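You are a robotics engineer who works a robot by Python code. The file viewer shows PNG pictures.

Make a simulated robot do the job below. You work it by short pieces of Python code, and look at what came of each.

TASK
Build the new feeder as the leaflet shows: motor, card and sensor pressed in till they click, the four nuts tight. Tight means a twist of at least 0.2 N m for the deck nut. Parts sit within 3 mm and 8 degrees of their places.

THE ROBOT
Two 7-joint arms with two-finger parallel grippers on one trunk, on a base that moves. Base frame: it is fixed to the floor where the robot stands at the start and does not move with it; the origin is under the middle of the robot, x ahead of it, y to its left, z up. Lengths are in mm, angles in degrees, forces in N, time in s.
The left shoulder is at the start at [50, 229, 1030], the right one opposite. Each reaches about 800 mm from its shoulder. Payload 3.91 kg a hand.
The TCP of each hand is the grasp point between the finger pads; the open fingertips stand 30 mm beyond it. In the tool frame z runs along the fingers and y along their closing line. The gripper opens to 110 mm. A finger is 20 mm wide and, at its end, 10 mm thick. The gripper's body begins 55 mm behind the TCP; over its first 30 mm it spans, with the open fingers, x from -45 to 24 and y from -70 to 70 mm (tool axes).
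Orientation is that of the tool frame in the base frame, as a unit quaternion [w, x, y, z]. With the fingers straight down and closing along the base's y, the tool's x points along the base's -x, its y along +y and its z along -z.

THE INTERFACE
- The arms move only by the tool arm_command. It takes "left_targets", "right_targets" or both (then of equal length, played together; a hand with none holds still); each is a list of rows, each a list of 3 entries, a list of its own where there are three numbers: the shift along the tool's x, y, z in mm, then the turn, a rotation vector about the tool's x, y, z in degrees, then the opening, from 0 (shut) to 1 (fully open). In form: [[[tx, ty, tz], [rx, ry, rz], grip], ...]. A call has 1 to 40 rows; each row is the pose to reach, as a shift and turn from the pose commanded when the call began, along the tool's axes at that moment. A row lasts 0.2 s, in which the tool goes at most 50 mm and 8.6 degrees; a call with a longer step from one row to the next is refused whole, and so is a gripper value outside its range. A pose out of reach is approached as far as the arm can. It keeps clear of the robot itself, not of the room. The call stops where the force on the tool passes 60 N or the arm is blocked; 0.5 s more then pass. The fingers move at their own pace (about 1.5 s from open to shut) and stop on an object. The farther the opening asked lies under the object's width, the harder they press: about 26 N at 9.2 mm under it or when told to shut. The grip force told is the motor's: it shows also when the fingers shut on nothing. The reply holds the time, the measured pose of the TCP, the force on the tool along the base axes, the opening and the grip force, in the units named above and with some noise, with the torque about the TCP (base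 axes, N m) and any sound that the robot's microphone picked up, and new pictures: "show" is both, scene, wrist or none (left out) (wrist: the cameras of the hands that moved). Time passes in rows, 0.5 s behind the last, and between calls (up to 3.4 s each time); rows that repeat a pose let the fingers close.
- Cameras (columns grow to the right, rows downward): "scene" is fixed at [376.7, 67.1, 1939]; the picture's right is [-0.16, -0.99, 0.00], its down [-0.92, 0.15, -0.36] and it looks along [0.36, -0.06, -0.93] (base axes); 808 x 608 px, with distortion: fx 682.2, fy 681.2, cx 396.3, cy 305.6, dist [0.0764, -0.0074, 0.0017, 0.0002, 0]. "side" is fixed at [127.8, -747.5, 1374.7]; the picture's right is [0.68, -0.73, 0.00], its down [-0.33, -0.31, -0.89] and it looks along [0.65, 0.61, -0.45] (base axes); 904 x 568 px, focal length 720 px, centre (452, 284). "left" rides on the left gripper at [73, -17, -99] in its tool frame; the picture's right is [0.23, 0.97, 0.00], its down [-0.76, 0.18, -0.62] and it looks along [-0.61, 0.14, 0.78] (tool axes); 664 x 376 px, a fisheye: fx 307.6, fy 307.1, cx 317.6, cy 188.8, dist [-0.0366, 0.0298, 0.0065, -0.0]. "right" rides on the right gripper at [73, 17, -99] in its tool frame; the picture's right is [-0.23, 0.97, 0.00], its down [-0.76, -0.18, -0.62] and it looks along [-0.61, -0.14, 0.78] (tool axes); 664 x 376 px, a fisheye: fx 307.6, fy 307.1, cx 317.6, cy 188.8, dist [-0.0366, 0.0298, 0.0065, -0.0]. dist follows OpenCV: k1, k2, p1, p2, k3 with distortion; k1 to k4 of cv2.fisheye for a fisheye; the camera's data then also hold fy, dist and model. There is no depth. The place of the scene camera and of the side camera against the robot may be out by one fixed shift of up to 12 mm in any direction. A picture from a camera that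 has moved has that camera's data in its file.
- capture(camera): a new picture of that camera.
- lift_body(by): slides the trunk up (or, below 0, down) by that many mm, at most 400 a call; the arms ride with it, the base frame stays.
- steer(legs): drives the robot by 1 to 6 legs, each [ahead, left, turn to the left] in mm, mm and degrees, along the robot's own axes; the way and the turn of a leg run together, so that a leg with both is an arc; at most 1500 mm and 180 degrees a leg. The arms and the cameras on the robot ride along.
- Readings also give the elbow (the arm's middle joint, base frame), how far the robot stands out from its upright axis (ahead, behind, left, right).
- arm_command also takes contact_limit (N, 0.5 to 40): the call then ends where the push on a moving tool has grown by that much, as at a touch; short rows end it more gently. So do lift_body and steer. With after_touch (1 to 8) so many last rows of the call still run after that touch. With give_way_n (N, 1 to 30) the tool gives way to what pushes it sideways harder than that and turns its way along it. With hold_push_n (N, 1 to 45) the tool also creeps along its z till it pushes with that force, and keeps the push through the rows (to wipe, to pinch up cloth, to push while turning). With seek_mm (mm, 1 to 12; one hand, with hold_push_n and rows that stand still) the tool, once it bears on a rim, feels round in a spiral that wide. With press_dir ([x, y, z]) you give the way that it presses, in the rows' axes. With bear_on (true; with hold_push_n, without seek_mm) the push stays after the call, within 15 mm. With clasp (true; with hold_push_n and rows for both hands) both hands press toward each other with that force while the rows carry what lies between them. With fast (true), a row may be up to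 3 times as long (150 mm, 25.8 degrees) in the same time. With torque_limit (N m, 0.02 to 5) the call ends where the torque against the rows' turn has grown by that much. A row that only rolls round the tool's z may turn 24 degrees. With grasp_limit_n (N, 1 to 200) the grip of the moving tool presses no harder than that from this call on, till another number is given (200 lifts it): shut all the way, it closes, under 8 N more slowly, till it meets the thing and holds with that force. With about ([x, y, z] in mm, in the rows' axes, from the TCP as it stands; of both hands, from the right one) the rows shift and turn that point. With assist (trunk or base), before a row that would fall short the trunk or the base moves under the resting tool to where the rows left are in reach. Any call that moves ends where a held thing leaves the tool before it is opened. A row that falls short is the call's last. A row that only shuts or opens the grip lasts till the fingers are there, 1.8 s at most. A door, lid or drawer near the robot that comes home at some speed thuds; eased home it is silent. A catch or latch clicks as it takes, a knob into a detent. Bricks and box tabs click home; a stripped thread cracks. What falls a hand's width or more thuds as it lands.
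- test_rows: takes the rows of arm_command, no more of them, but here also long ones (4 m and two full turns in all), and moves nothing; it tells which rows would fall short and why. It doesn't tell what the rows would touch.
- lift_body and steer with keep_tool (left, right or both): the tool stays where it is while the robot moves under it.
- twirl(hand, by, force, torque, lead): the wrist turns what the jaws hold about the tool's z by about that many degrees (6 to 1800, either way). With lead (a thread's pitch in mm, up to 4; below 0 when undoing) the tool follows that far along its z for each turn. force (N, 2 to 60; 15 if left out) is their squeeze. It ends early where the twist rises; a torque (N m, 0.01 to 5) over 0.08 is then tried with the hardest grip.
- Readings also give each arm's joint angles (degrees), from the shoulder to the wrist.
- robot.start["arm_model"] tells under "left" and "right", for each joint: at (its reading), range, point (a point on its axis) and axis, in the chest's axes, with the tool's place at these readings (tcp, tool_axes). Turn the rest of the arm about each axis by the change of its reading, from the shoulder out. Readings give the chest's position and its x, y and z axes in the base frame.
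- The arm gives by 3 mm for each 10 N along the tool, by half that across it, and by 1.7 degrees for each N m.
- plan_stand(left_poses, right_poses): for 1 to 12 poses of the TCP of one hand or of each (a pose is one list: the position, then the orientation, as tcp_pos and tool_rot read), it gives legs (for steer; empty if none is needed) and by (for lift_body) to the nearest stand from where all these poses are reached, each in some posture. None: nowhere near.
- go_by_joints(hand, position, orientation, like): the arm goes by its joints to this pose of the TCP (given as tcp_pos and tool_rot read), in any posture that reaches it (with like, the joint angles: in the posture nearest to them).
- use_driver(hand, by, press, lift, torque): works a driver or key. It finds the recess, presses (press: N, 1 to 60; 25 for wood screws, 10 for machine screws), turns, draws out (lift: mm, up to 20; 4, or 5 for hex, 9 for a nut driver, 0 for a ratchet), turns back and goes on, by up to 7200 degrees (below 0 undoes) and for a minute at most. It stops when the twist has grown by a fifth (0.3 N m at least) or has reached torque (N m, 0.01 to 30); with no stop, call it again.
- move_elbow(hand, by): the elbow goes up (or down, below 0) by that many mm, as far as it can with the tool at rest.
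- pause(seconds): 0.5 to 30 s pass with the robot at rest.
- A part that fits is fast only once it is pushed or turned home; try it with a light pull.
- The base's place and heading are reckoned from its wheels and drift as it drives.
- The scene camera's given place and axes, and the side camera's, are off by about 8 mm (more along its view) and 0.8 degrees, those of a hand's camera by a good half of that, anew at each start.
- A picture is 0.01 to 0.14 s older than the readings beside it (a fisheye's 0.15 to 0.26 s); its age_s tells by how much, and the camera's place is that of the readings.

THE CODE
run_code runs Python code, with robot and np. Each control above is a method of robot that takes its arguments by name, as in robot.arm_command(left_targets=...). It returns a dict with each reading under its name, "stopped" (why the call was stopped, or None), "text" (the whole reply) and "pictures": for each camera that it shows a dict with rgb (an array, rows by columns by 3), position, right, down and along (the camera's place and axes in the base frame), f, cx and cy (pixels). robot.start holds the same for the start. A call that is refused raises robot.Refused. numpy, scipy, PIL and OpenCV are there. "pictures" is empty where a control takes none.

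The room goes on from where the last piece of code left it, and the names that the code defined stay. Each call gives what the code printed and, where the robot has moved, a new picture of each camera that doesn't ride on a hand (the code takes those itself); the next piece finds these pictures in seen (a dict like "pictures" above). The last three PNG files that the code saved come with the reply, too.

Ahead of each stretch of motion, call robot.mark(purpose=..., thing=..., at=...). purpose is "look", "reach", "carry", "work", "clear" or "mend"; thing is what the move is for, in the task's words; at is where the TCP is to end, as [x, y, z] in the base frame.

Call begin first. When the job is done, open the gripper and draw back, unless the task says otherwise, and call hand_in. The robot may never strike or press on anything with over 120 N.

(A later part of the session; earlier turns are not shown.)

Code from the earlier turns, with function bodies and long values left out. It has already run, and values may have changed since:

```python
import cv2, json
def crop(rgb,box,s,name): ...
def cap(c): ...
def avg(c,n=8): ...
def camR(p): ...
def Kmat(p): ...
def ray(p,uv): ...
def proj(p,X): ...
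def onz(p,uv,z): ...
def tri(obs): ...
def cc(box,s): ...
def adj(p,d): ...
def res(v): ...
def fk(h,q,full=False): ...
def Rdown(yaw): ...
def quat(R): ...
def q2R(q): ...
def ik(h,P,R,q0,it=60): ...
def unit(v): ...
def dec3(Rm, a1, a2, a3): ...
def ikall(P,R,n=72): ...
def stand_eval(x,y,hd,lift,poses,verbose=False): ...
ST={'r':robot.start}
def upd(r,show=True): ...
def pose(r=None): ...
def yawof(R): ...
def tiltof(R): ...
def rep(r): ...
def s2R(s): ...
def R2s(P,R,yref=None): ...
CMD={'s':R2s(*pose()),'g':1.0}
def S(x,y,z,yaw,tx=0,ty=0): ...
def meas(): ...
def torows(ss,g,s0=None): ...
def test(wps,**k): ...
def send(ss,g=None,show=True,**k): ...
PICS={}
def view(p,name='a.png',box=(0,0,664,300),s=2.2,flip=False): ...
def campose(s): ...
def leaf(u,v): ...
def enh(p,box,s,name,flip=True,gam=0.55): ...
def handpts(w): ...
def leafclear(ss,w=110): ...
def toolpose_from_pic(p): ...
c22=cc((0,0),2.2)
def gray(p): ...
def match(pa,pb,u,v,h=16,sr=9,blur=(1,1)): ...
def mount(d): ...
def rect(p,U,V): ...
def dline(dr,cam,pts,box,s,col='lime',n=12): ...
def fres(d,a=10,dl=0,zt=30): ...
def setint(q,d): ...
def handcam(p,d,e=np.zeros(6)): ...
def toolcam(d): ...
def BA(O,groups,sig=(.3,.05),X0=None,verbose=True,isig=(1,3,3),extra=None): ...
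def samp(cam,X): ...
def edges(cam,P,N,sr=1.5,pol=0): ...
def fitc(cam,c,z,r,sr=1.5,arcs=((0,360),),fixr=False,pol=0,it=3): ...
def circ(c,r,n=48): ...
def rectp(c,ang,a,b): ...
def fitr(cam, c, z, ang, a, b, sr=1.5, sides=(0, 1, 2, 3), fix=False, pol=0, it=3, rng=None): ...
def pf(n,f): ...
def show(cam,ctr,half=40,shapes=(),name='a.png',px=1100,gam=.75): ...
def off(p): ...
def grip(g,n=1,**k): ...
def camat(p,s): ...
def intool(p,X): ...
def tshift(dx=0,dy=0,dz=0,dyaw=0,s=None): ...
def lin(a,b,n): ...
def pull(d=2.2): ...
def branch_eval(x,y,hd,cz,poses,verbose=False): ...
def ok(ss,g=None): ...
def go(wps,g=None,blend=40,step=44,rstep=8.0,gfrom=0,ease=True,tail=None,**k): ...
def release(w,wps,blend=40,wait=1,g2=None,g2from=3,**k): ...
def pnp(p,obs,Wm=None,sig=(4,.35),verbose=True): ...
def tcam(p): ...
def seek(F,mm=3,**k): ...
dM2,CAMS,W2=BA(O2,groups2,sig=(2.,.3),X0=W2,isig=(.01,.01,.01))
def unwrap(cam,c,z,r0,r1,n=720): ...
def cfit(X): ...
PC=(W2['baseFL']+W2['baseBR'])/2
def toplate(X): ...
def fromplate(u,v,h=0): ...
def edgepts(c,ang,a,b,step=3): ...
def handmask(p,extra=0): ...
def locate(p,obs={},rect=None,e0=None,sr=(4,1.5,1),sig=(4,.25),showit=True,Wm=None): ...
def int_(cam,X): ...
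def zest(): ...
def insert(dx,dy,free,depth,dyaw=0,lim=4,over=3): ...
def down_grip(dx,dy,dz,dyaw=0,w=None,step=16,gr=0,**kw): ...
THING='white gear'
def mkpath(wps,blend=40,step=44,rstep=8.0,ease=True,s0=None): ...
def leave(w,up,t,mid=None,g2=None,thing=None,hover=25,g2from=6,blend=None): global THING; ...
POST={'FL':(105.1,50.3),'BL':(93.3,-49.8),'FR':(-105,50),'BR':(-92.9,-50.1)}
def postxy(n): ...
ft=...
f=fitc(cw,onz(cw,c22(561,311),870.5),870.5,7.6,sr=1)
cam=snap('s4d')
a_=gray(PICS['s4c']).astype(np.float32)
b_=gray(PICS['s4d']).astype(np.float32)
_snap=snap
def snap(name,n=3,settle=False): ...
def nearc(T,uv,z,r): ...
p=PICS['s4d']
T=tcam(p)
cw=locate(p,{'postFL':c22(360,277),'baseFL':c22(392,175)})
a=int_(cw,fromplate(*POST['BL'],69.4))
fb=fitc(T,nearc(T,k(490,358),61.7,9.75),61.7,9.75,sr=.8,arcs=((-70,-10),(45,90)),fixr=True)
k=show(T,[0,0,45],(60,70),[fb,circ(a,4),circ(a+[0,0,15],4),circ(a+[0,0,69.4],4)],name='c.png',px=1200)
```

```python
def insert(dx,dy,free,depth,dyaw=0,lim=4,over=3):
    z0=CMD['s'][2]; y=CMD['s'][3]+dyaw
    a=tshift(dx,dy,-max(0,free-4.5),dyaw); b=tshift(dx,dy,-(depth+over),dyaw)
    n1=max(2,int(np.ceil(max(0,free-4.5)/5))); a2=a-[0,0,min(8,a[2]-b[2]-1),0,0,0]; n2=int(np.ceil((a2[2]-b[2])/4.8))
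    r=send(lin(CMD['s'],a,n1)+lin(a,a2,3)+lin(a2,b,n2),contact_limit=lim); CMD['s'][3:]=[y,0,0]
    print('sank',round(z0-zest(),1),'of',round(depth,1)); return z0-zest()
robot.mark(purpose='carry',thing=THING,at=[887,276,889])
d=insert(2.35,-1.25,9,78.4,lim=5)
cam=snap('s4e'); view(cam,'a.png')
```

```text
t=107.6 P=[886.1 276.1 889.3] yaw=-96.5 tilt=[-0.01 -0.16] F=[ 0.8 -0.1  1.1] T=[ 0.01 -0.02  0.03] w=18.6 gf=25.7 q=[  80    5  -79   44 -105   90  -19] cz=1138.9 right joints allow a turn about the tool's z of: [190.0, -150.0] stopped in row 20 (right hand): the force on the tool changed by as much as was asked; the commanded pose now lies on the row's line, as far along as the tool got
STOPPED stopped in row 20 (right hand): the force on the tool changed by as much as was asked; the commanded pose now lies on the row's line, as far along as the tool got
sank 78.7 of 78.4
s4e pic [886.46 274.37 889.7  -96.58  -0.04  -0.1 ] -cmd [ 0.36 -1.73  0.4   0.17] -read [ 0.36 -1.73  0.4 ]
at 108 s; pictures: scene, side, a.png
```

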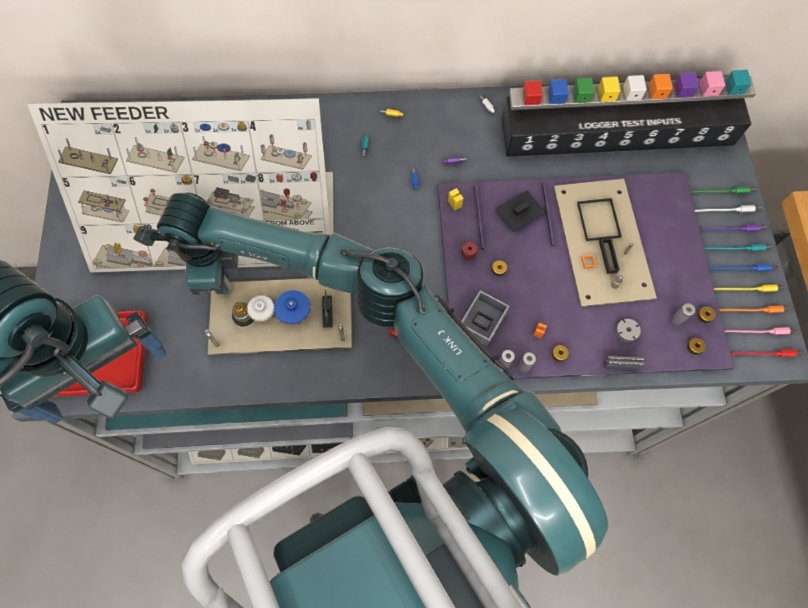

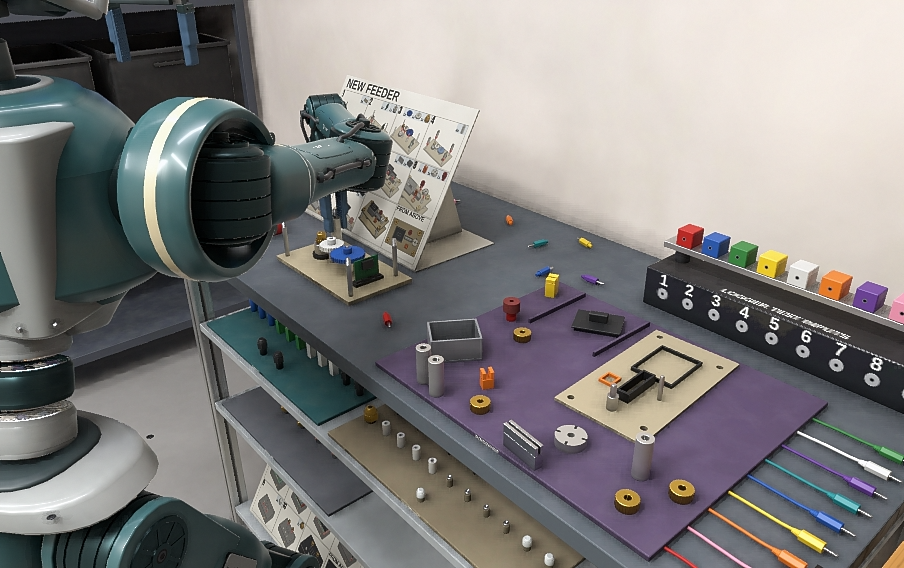

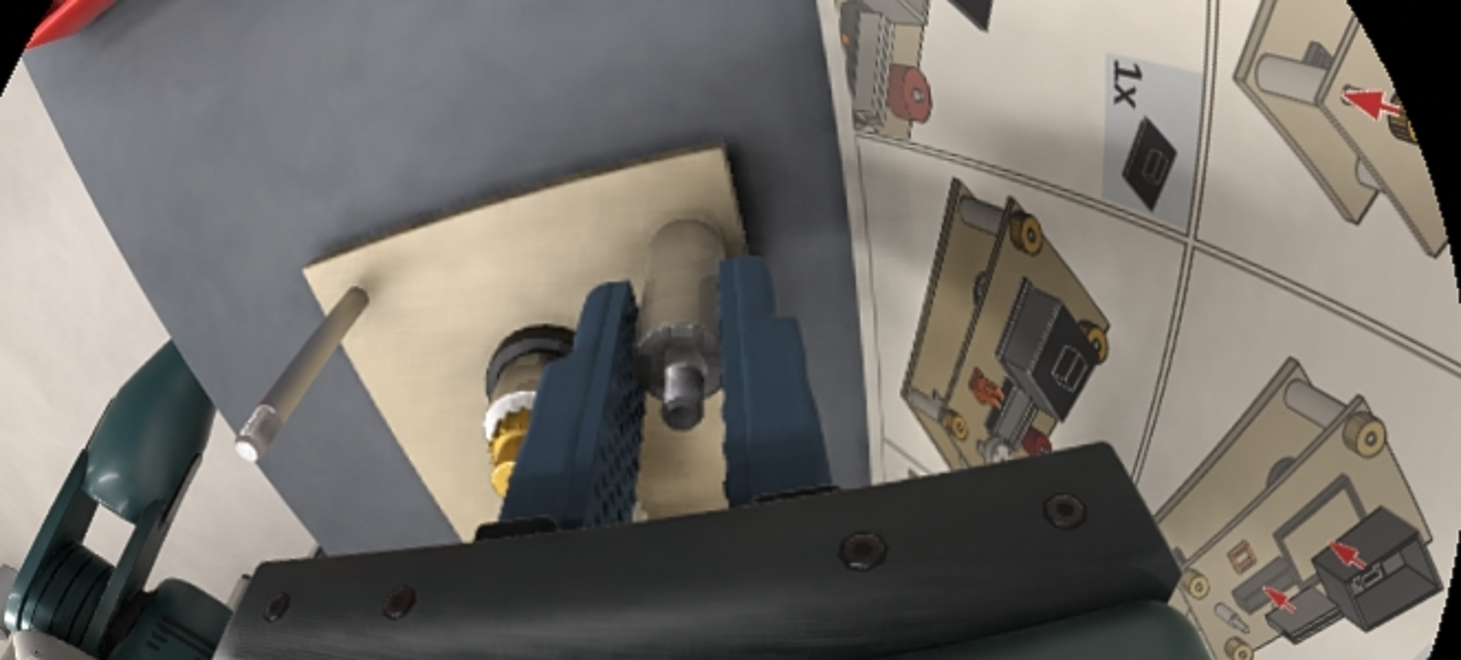

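```python
def findtop(name,guess,zmap,r,sr=4,arcs=((0,360),),zoff=2.4):
    cam=snap(name,settle=True); p=PICS[name]; T=tcam(p)
    z=np.mean([p['tp'][2]+.6,p['s'][2],p['cmd'][2]+1])-zmap-zoff
    g=(np.r_[guess[:2],0]-np.r_[p['s'][:2],0])@Rdown(p['cmd'][3])
    best=None
    for ox,oy in ((0,0),(3,0),(-3,0),(0,3),(0,-3)):
        f=fitc(T,g[:2]+[ox,oy],z,r,sr=sr*.6,arcs=arcs,it=4); sc=f['mad']+abs(f['r']-r)*.3+(1-f['n']/sum((b-a)/5 for a,b in arcs))
        if best is None or sc<best[0]: best=(sc,f)
    f=best[1]; pf(name,f); show(T,f['c'],(45,45),[f],name='b.png',px=720); return f
def spacer_to(name,post,yaw,mid,up=90,f=None,dyaw=0):
    down_grip(f['c'][0],f['c'][1],f['c'][2]-9,dyaw)
    assert 17<ST['r']['right_grip_width']<20.5
    c=CMD['s']; t=S(*postxy(post),968,yaw)
    robot.mark(purpose='carry',thing=THING,at=t[:3].tolist())
    go([c+[0,0,up,0,0,0]]+mid+[t+[-5,-25,15,0,0,0],t],blend=[25]+[150]*len(mid)+[20])
    cam=snap(name,settle=True); view(cam,'a.png'); return cam
t=S(706,-477,925,-115)
leave(32,58,t,S(850,-150,955,-105),thing='spacer',hover=28)
f=findtop('s3a',[706,-477],875,9.75)
if f['mad']<.15 and abs(f['r']-9.75)<.4:
    cam=spacer_to('s3b','FL',-96.75,[S(850,-100,985,-103)],f=f)
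    k=show(tcam(cam),[0,0,45],(60,70),[],name='c.png',px=1200)
```

```text
t=113.1 P=[ 707.3 -478.2  927.1] yaw=-114.8 tilt=[ 0.12 -0.19] F=[ 0.1 -0.5  0.3] T=[ 0.02  0.   -0.02] w=32.8 gf=0.0 q=[ 73 128 -91  95 -81  75 -73] cz=1139.4 right joints allow a turn about the tool's z of: [250.0, -100.0]
s3a pic [ 704.92 -478.74  926.05 -114.81   -0.33   -0.12] -cmd [-1.08 -1.74  1.05  0.19] -read [-2.58 -0.64 -1.15]
s3a [ 2.91 -0.75 49.22] r=9.84 mad=0.08 n=72.00
b.png box (264, 73) s 8
t=115.7 P=[ 708.2 -475.5  886.8] yaw=-114.8 tilt=[ 0.03 -0.25] F=[ 0.1 -0.6  0.7] T=[-0.02 -0.01 -0.01] w=18.0 gf=25.7 q=[ 75 126 -98  95 -83  69 -72] cz=1139.2 right joints allow a turn about the tool's z of: [250.0, -100.0]
t=120.9 P=[791.4 295.9 966.5] yaw=-96.7 tilt=[-0.26 -0.23] F=[-0.1  0.1  0.1] T=[ 0.01  0.01 -0.01] w=18.0 gf=26.0 q=[ 86   7 -79  68 -98  98   2] cz=1136.4 right joints allow a turn about the tool's z of: [170.0, -170.0]
s3b pic [789.76 296.45 965.41 -96.6   -0.34   0.18] -cmd [-0.1  -0.51 -2.59  0.15] -read [-1.54  0.65 -1.09]
c.png box (251, 55) s 8
at 121 s; pictures: scene, side, b.png, a.png, c.png
```

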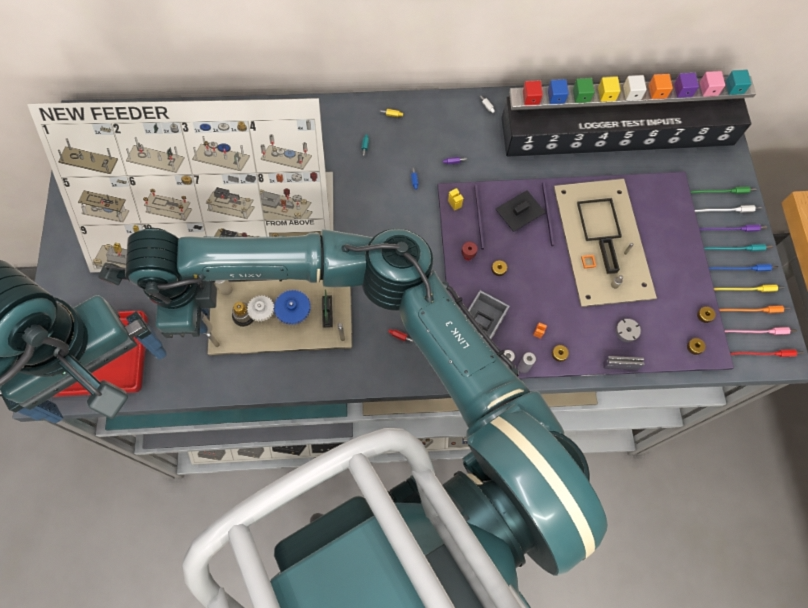

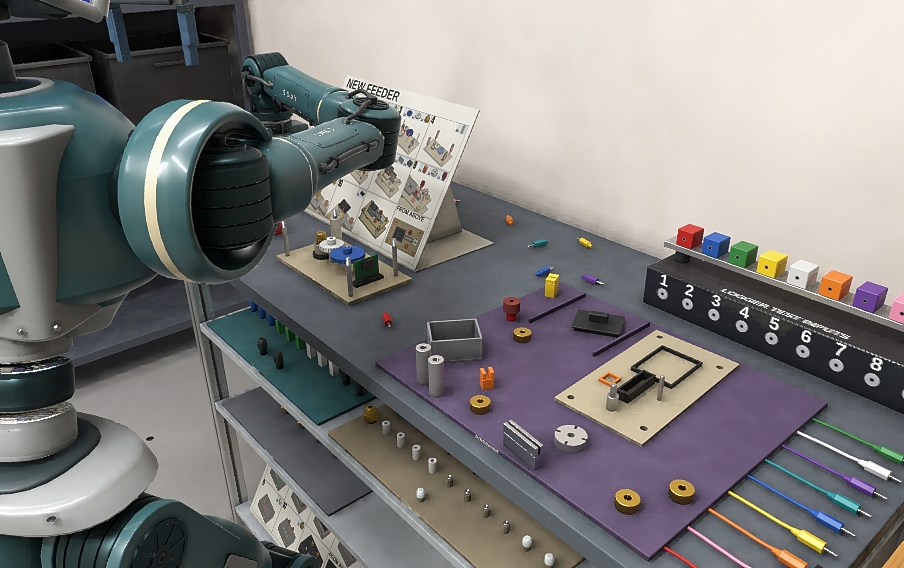

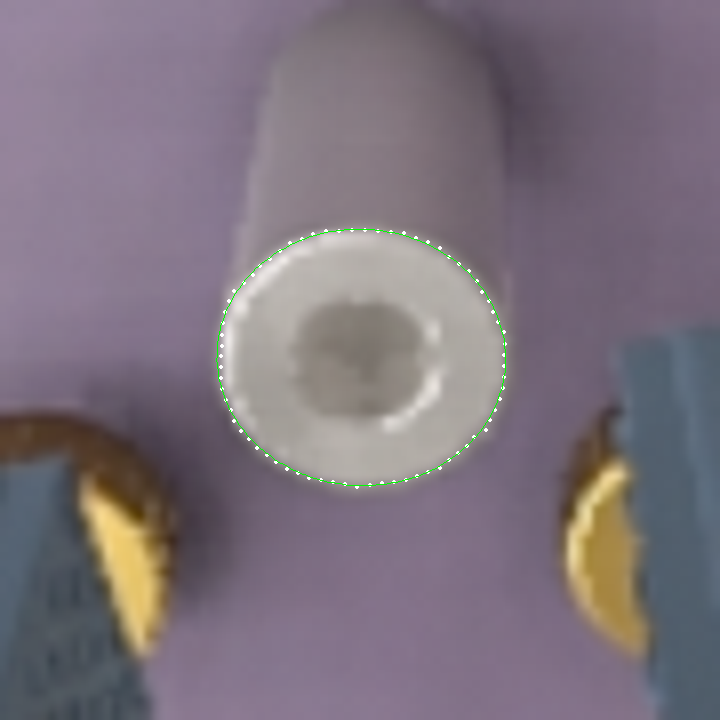

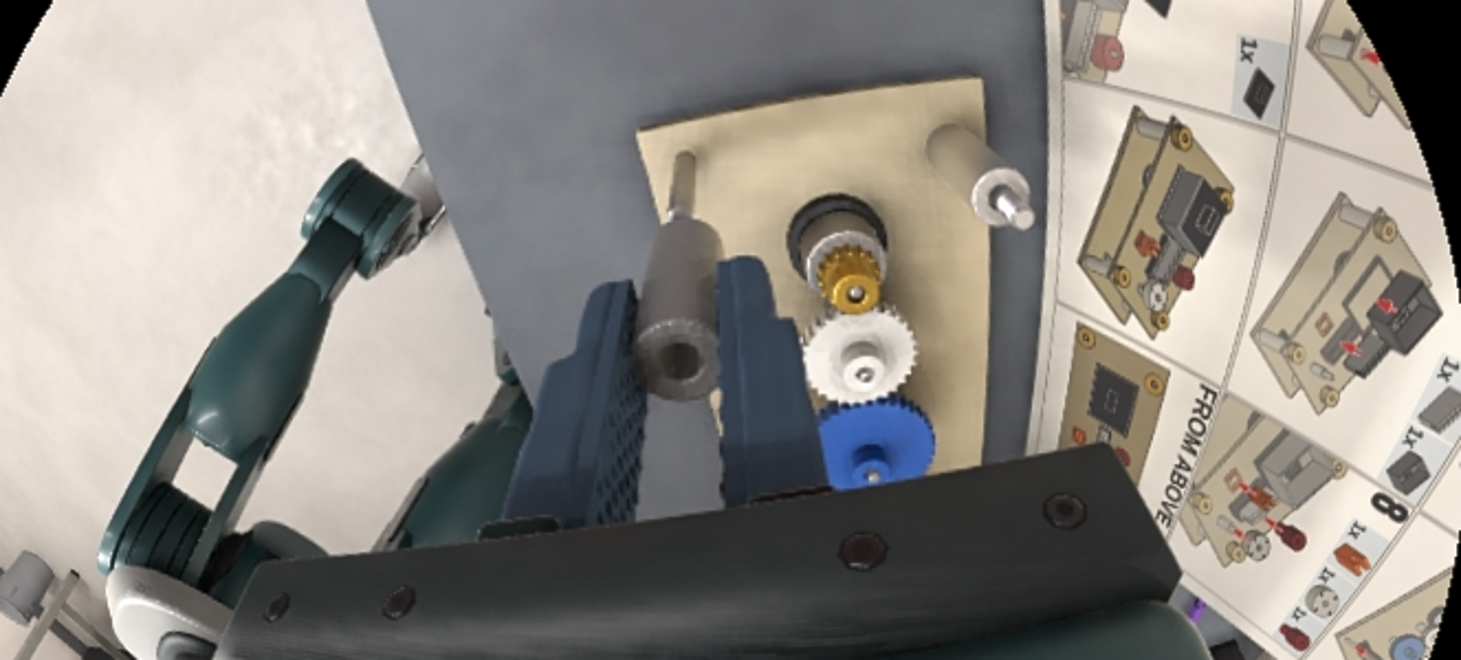

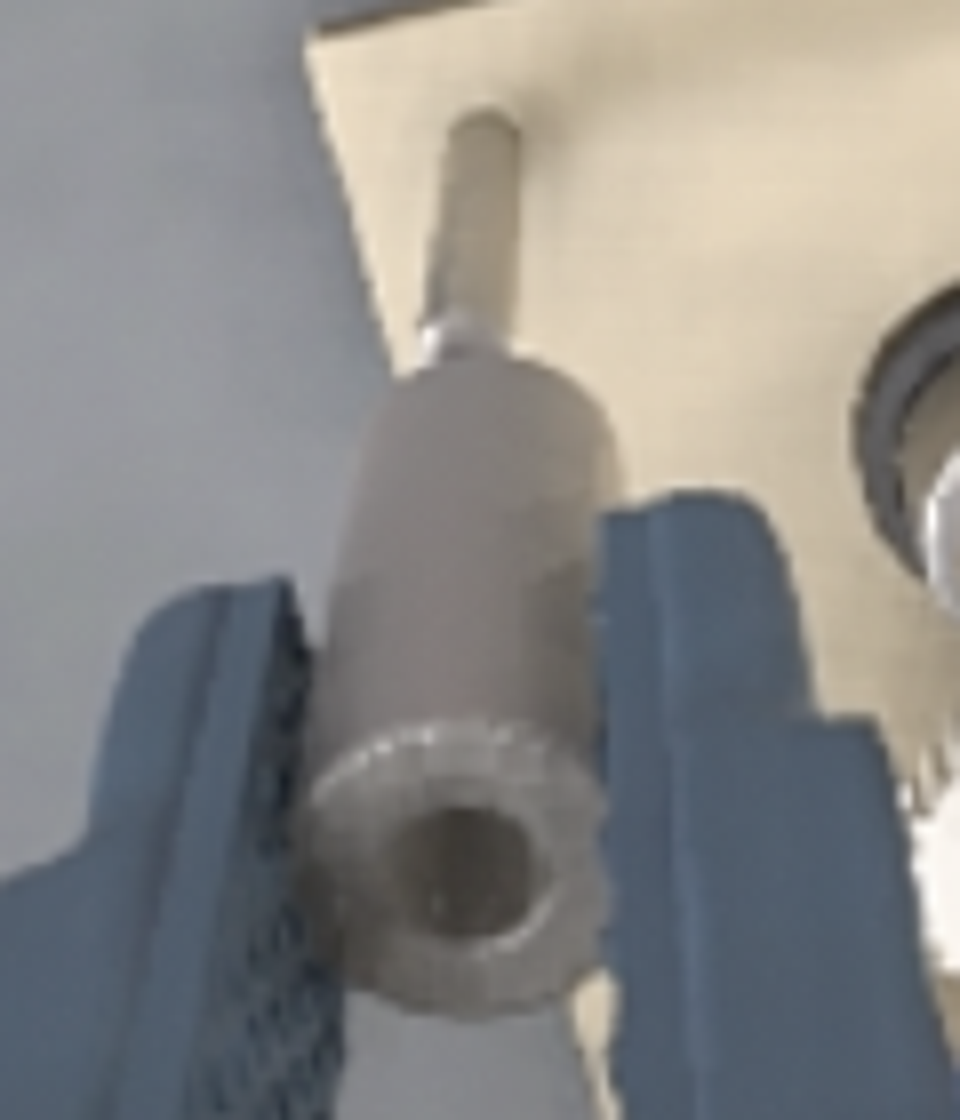

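```python
W2['postBL']=fromplate(*POST['BL'],69.4); W2['mshaft']=fromplate(62.3,.55,45.3)
def spacer_off(name,post,obs,zt=9.7):
    p=PICS[name]; T=tcam(p); cw=locate(p,obs)
    a=int_(cw,fromplate(*POST[post],69.4)); print('post top',a)
    ft=min([fitc(T,[x,0],zt,9.75,sr=1,arcs=((-70,30),(140,230)),fixr=True) for x in (-2,-1,0,1,2)],key=lambda f:f['mad']+(40-f['n'])/100); pf('top',ft)
    fb=min([fitc(T,[x,0],zt+52,9.75,sr=1,arcs=((-70,-15),(45,90)),fixr=True) for x in (-2,-1,0,1,2)],key=lambda f:np.nan_to_num(f['mad'],nan=9)+(20-f['n'])/50); pf('bottom',fb)
    show(T,[0,0,45],(60,70),[fb,ft,circ(a,4),circ(int_(cw,fromplate(*POST[post],56)),4),circ(int_(cw,fromplate(*POST[post],0)),4)],name='c.png',px=1200)
    print('offset',a[:2]-fb['c'][:2]); return a,fb['c']
a,b=spacer_off('s3b','FL',{'postBL':c22(1023,220),'ax1':c22(865,376),'baseFL':c22(637,132)})
```

```text
e [ 2.63 -0.95 -1.81 -0.12 -0.08 -0.26] +- [0.39 0.44 0.28 0.18 0.14 0.06] edges 112 mad 0.12 pts [-0.2 -0.6  0.1  0.4 -0.8  0.6]
tool in map [792.39 295.51 963.6  -96.86  -0.46   0.11]
post top [ 0.69 -2.7  69.64]
top [-0.82 -0.81  9.7 ] r=9.75 mad=0.25 n=34.00
bottom [-0.71 -0.36 61.7 ] r=9.75 mad=0.02 n=11.00
c.png box (251, 55) s 8
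offset [ 1.4  -2.34]
at 121 s; pictures: c.png
```

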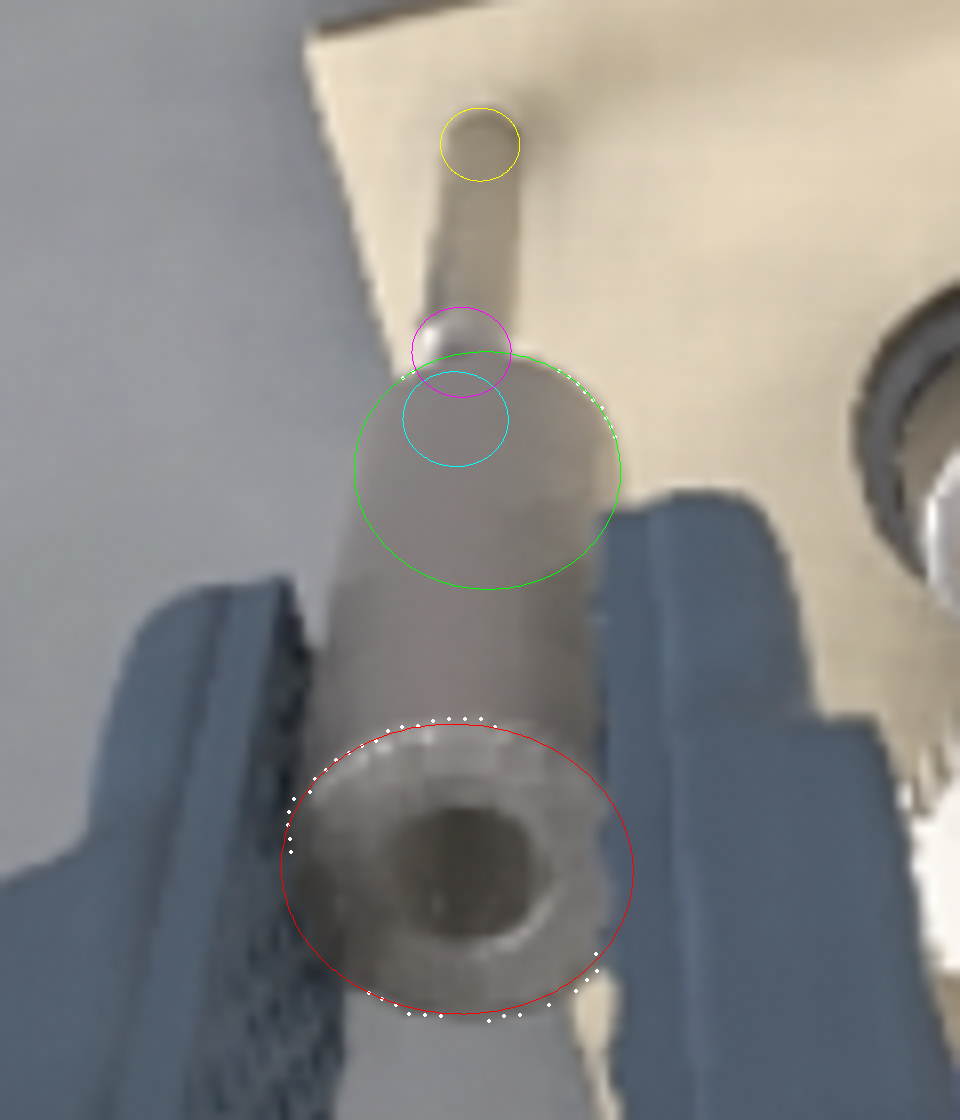

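```python
robot.mark(purpose='carry',thing=THING,at=[789,298,889])
d=insert(1.3,-2.0,8,77.4,lim=5)
if d>74:
    robot.mark(purpose='clear',thing=THING,at=(CMD['s'][:3]+[0,0,95]).tolist())
    grip(32/110)
    r=upd(robot.lift_body(by=95)); CMD['s'][2]+=95
    t=S(676,-170,922,-106)
    wp=[S(760,0,965,-103),t+[12,25,18,0,0,0],t]
    test(wp,blend=[120,20])
```

```text
t=126.3 P=[788.1 298.7 888.1] yaw=-96.7 tilt=[-0.26 -0.23] F=[0.2 0.1 0.3] T=[ 0.04 -0.01 -0.02] w=18.0 gf=26.2 q=[  79    7  -83   67 -102   91    2] cz=1136.3 right joints allow a turn about the tool's z of: [170.0, -170.0] stopped in row 20 (right hand): the force on the tool changed by as much as was asked; the commanded pose now lies on the row's line, as far along as the tool got
STOPPED stopped in row 20 (right hand): the force on the tool changed by as much as was asked; the commanded pose now lies on the row's line, as far along as the tool got
sank 79.9 of 77.4
t=126.9 P=[788.1 298.6 888. ] yaw=-96.7 tilt=[-0.26 -0.23] F=[-0.2  0.  -0.5] T=[ 0.   -0.04 -0.05] w=31.9 gf=0.1 q=[  79    7  -83   67 -102   91    2] cz=1136.3 right joints allow a turn about the tool's z of: [170.0, -170.0]
t=128.6 P=[789.  297.8 983.3] yaw=-96.6 tilt=[-0.27 -0.39] F=[ 0.4  0.3 -0.2] T=[ 0.    0.   -0.03] w=31.9 gf=0.1 q=[  79    7  -83   67 -102   91    2] cz=1230.1
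16 rows: every row is in reach
at 129 s; pictures: scene, side
```

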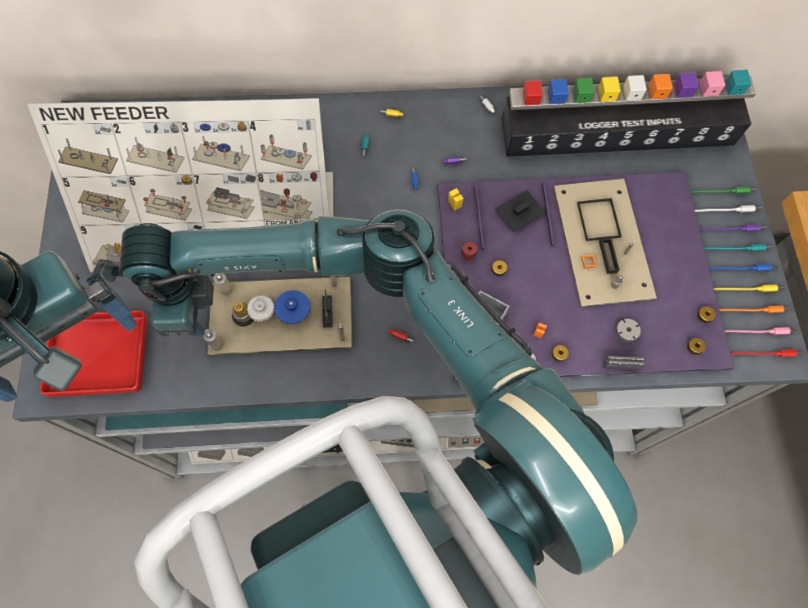

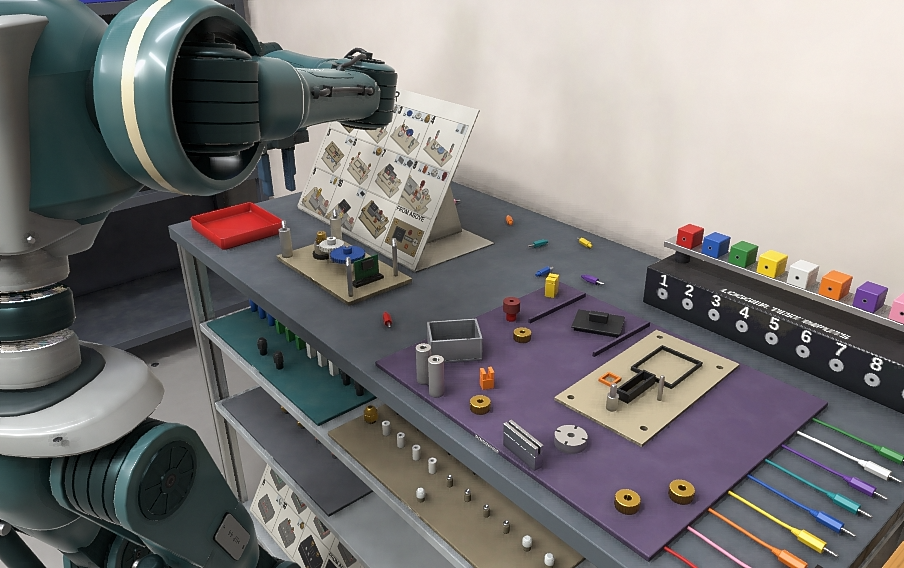

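```python
CMD['s'][4:]=[-.17,.17]
THING='spacer'; robot.mark(purpose='reach',thing=THING,at=t[:3].tolist())
go(wp,blend=[120,20])
f=findtop('s1a',[676,-170],875,9.75)
view(PICS['s1a'],'a.png')
```

```text
t=131.9 P=[ 676.4 -171.3  923. ] yaw=-105.8 tilt=[ 0.07 -0.09] F=[-0.1 -0.4 -0.2] T=[ 0.04 -0.01  0.01] w=31.9 gf=0.0 q=[  56  102  -90  139 -112   63   -6] cz=1230.2 right joints allow a turn about the tool's z of: [180.0, -160.0]
s1a pic [ 675.8  -171.95  923.34 -105.85   -0.28   -0.14] -cmd [-0.2  -1.95  1.34  0.15] -read [-0.7  -0.75  0.34]
s1a [ 2.21 -0.53 45.91] r=9.79 mad=0.11 n=64.00
b.png box (264, 76) s 8
at 132 s; pictures: scene, side, b.png, a.png
```

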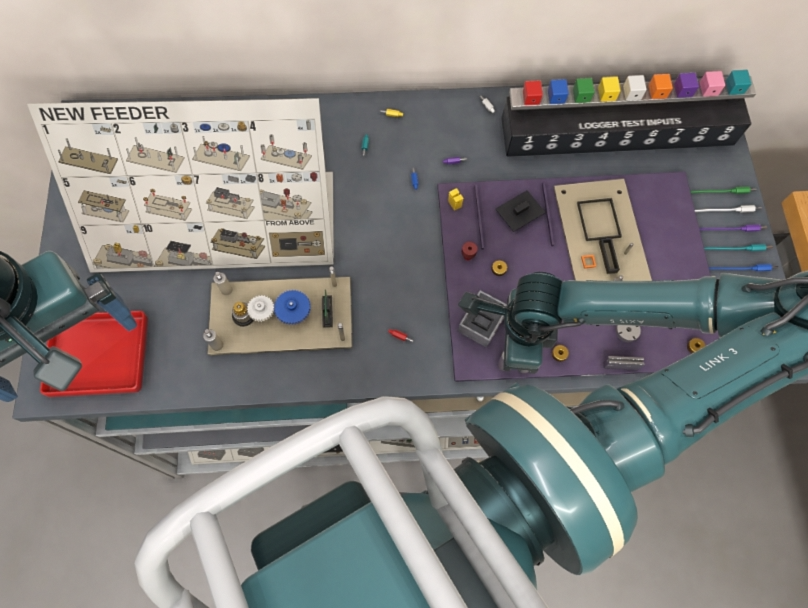

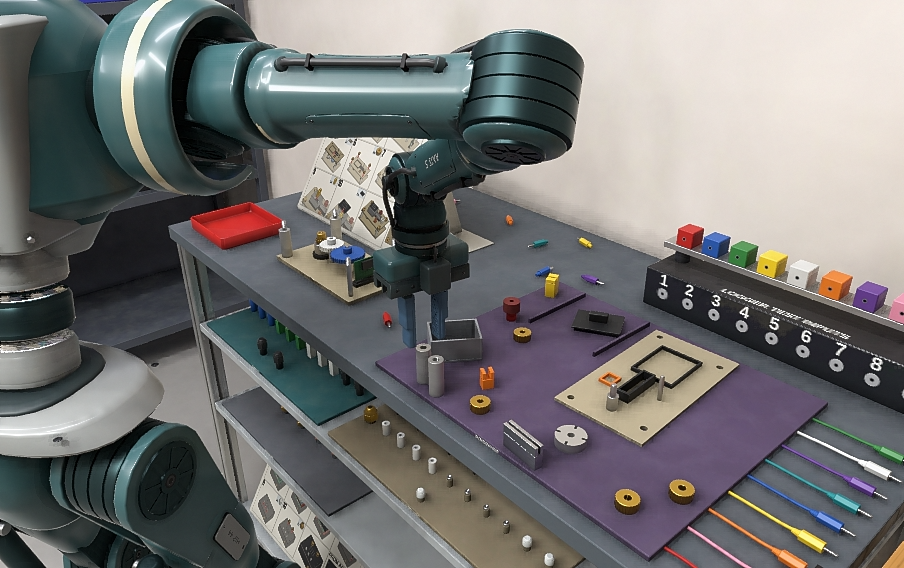

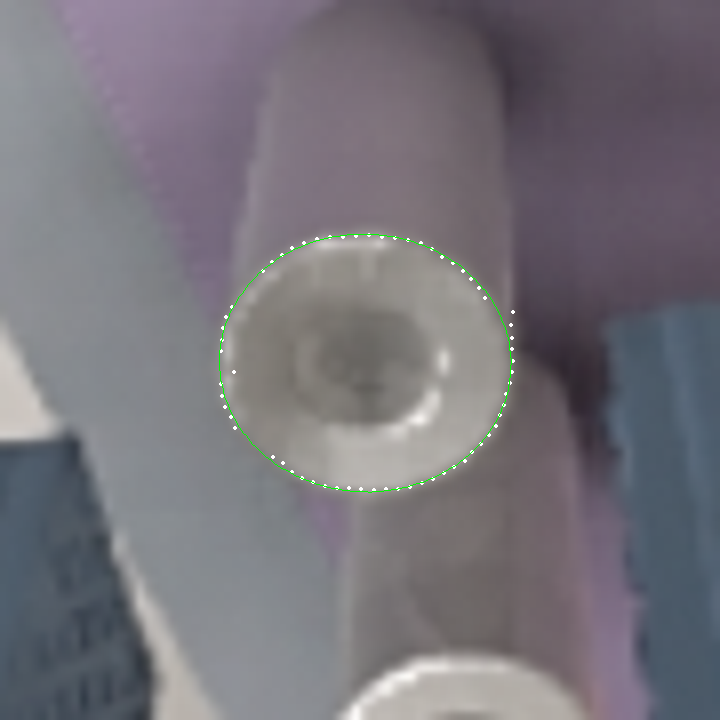

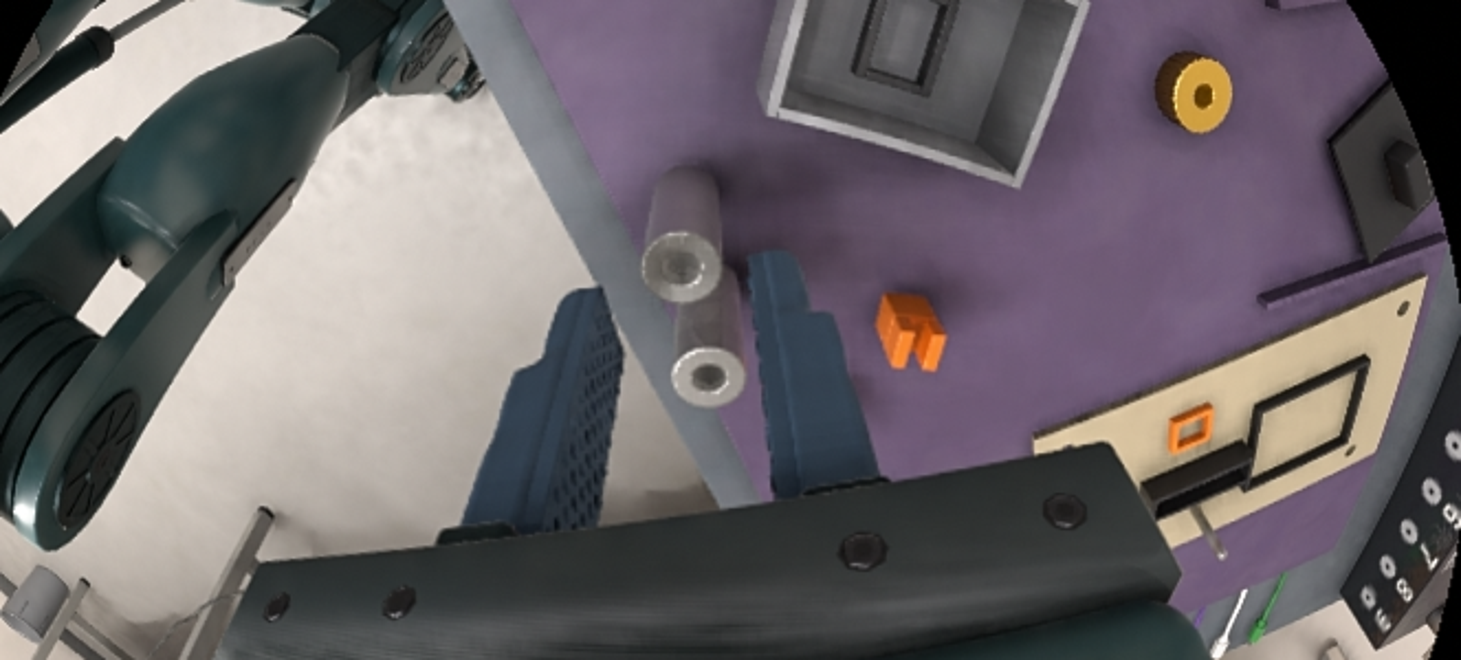

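```python
down_grip(f['c'][0],f['c'][1],f['c'][2]-9)
assert 17<ST['r']['right_grip_width']<20.5
c=CMD['s']; t=S(*postxy('BR'),968,-52)
robot.mark(purpose='carry',thing=THING,at=t[:3].tolist())
go([c+[0,0,55,0,0,0],S(770,-50,965,-85),t+[-15,-20,14,0,0,0],t],blend=[22,80,20])
cam=snap('s1b',settle=True); view(cam,'a.png')
a,b=spacer_off('s1b','BR',{})
```

```text
t=134.3 P=[ 676.3 -168.4  886.4] yaw=-105.8 tilt=[ 0.05 -0.25] F=[-0.4  0.  -0.1] T=[-0.01  0.02  0.  ] w=18.1 gf=25.7 q=[  52   97  -94  135 -119   58   -3] cz=1230.2 right joints allow a turn about the tool's z of: [170.0, -170.0]
t=137.3 P=[867.9  88.1 969.2] yaw=-51.8 tilt=[-0.11  0.31] F=[ 0.2 -0.1  0.4] T=[-0.02  0.01  0.01] w=17.6 gf=25.9 q=[  75   44  -81   90 -101   88  -56] cz=1229.6 right joints allow a turn about the tool's z of: [230.0, -110.0]
s1b pic [866.91  87.91 967.77 -51.98   0.28  -0.01] -cmd [ 0.52 -0.66 -0.23  0.02] -read [-0.79 -0.09 -1.33]
e [ 0.53 -2.86 -2.14 -0.03 -0.02 -0.19] +- [0.58 0.62 0.39 0.23 0.22 0.09] edges 79 mad 0.06 pts []
tool in map [867.44  85.05 965.64 -52.17   0.25  -0.04]
post top [ 2.54  0.32 71.68]
top [-1.13 -1.42  9.7 ] r=9.75 mad=0.15 n=29.00
bottom [-0.12 -0.46 61.7 ] r=9.75 mad=0.14 n=20.00
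c.png box (251, 55) s 8
offset [2.65 0.78]
at 138 s; pictures: scene, side, a.png, c.png
```

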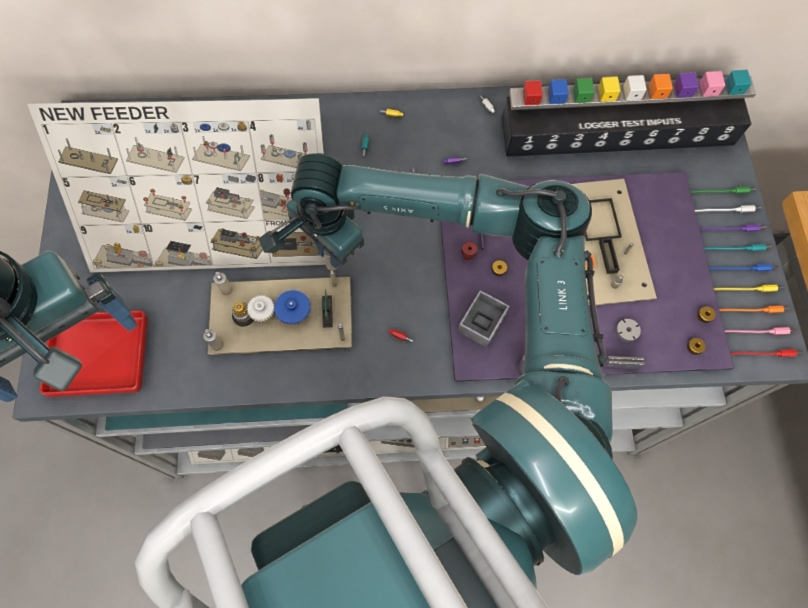

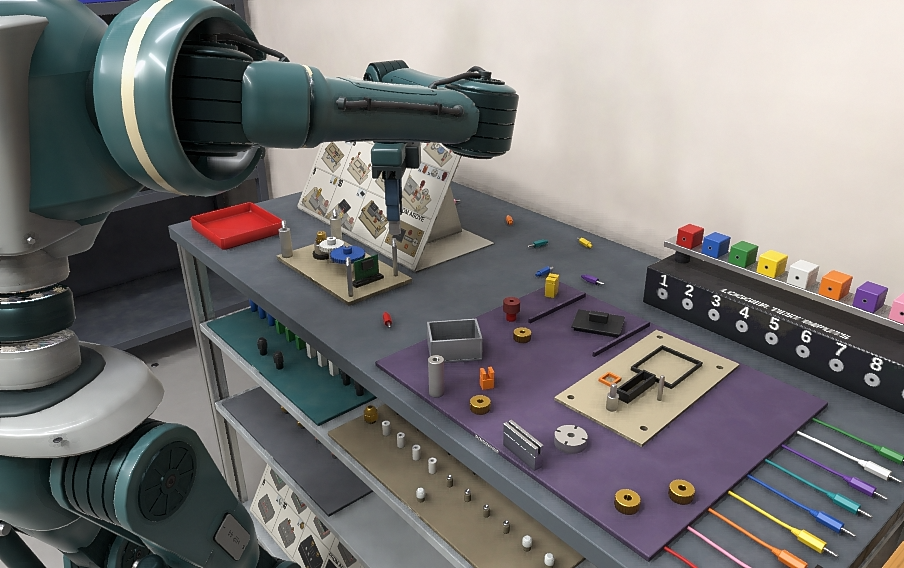

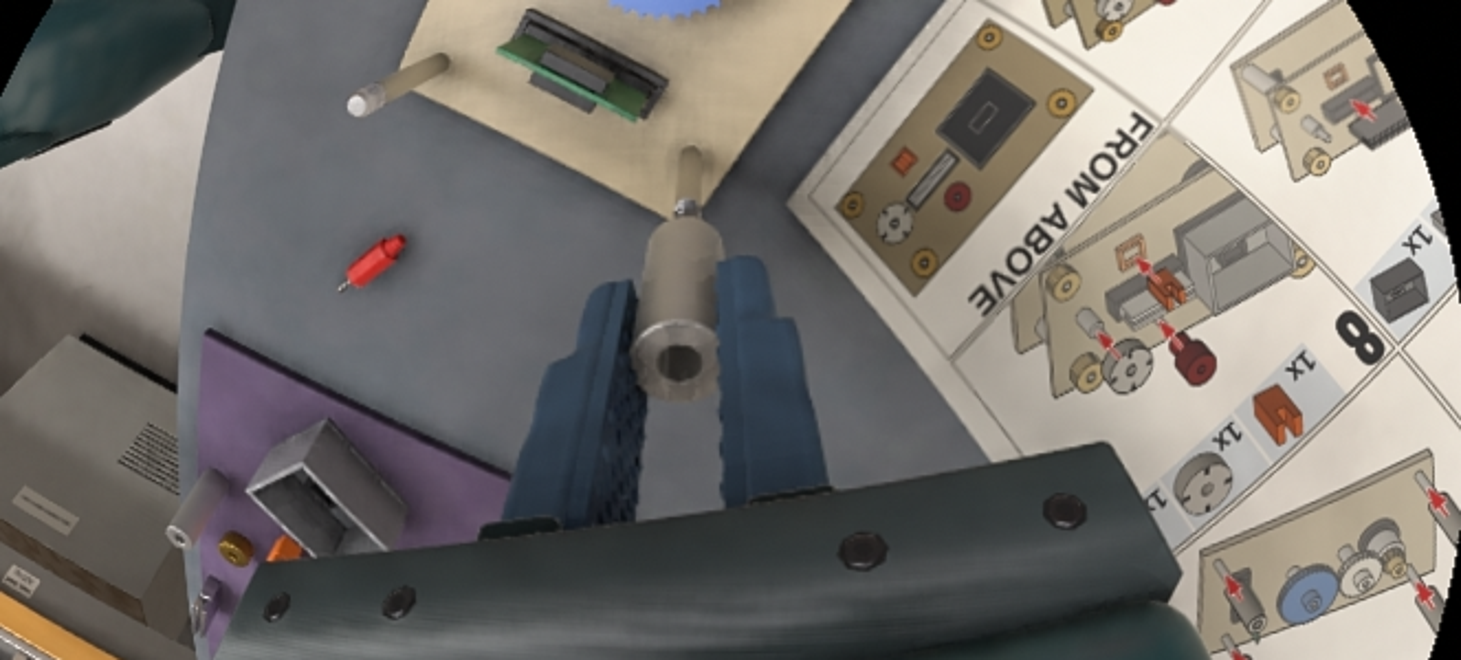

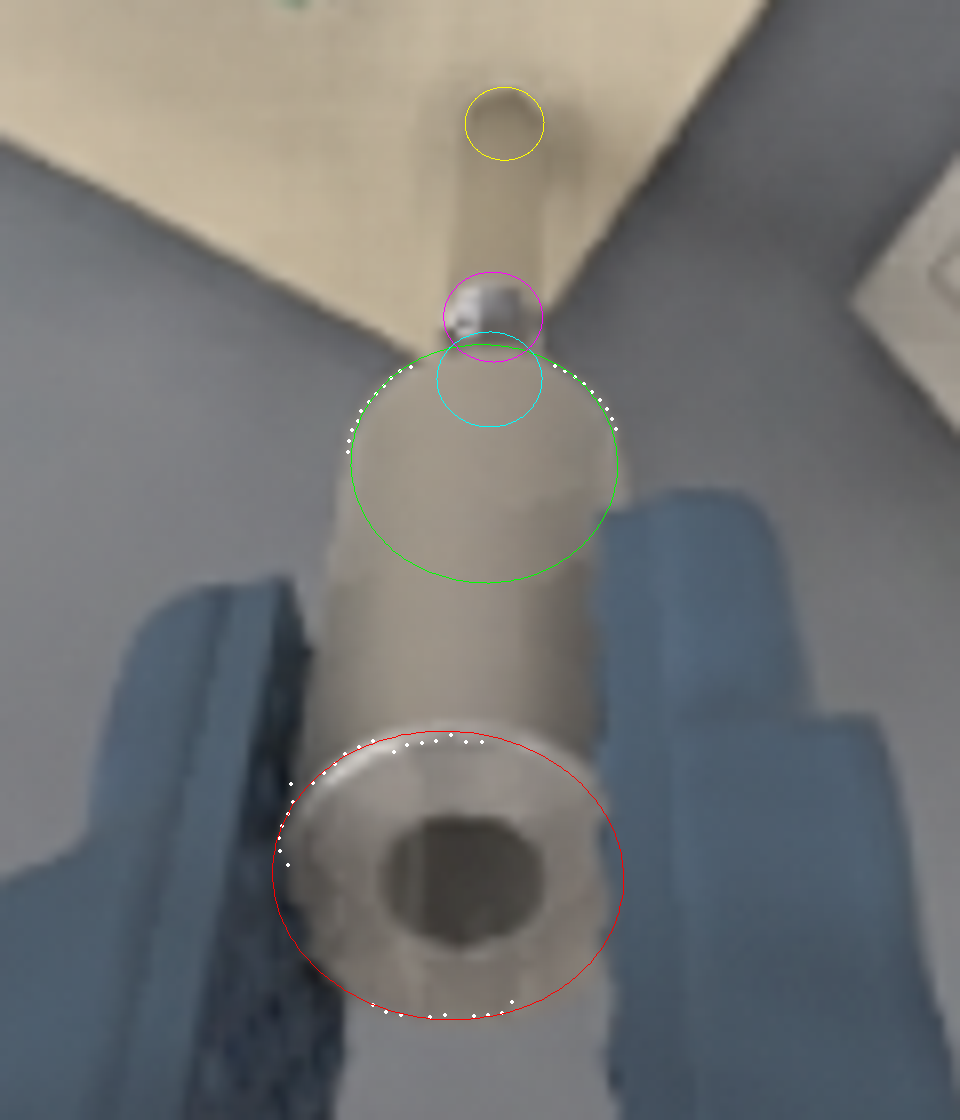

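```python
robot.mark(purpose='carry',thing=THING,at=[865,90,889])
d=insert(2.35,.9,10,79.4,lim=5)
if d>75:
    t=S(667,-202,922,-100)
    leave(32,55,t,S(770,-70,945,-85),thing='spacer',hover=16,blend=[22,80,16])
    f=findtop('s2a',[667,-202],875,9.75)
    if f['mad']<.15 and abs(f['r']-9.75)<.4:
        down_grip(f['c'][0],f['c'][1],f['c'][2]-9)
        assert 17<ST['r']['right_grip_width']<20.5
        c=CMD['s']; t=S(*postxy('FR'),968,-96.75)
        robot.mark(purpose='carry',thing=THING,at=t[:3].tolist())
        go([c+[0,0,55,0,0,0],t+[-8,-30,14,0,0,0],t],blend=[22,20])
        cam=snap('s2b',settle=True); view(cam,'a.png')
        a,b=spacer_off('s2b','FR',{})
```

```text
t=142.1 P=[866.3  89.9 888.1] yaw=-52.0 tilt=[-0.1   0.05] F=[-0.4 -0.6  3.4] T=[-0.09  0.02  0.  ] w=17.6 gf=26.0 q=[  68   40  -84   84 -106   79  -58] cz=1230.7 right joints allow a turn about the tool's z of: [260.0, -110.0]
sank 79.9 of 79.4
t=145.5 P=[ 668.8 -203.   921.9] yaw=-100.1 tilt=[0.1  0.24] F=[-0.3  0.5 -1. ] T=[0.04 0.   0.02] w=31.9 gf=0.0 q=[  56  110  -93  138 -111   58  -20] cz=1228.2 right joints allow a turn about the tool's z of: [190.0, -150.0]
s2a pic [ 667.79 -203.12  923.71 -100.13    0.14   -0.03] -cmd [ 0.79 -1.12  1.71 -0.13] -read [-1.21 -0.12  1.71]
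s2a [ 1.85 -1.68 45.7 ] r=9.70 mad=0.10 n=66.00
b.png box (262, 78) s 8
t=148.1 P=[ 666.6 -201.1  886.4] yaw=-100.1 tilt=[0.1  0.24] F=[ 0.3  0.1 -0.7] T=[0.04 0.03 0.02] w=17.9 gf=25.8 q=[  53  104  -97  135 -118   54  -15] cz=1228.2 right joints allow a turn about the tool's z of: [190.0, -160.0]
t=150.9 P=[765.7  86.9 968.9] yaw=-96.6 tilt=[ 0.16 -0.01] F=[ 0.2 -0.2 -1.2] T=[-0.01  0.    0.02] w=17.8 gf=26.0 q=[  71   47  -81  113 -104   90    7] cz=1229.7 right joints allow a turn about the tool's z of: [170.0, -180.0]
s2b pic [765.48  86.91 967.92 -96.63   0.03  -0.32] -cmd [-0.08 -1.36 -0.08  0.12] -read [-0.12  0.11 -0.98]
e [ 0.21 -2.03 -2.1   0.05 -0.01 -0.29] +- [0.59 0.68 0.4  0.25 0.22 0.1 ] edges 74 mad 0.09 pts []
tool in map [765.69  84.88 965.82 -96.92   0.08  -0.33]
post top [ 2.18 -1.02 71.86]
top [-0.73 -0.51  9.7 ] r=9.75 mad=0.25 n=33.00
bottom [ 0.14 -0.17 61.7 ] r=9.75 mad=0.04 n=19.00
c.png box (251, 55) s 8
offset [ 2.04 -0.84]
at 151 s; pictures: scene, side, b.png, a.png, c.png
```

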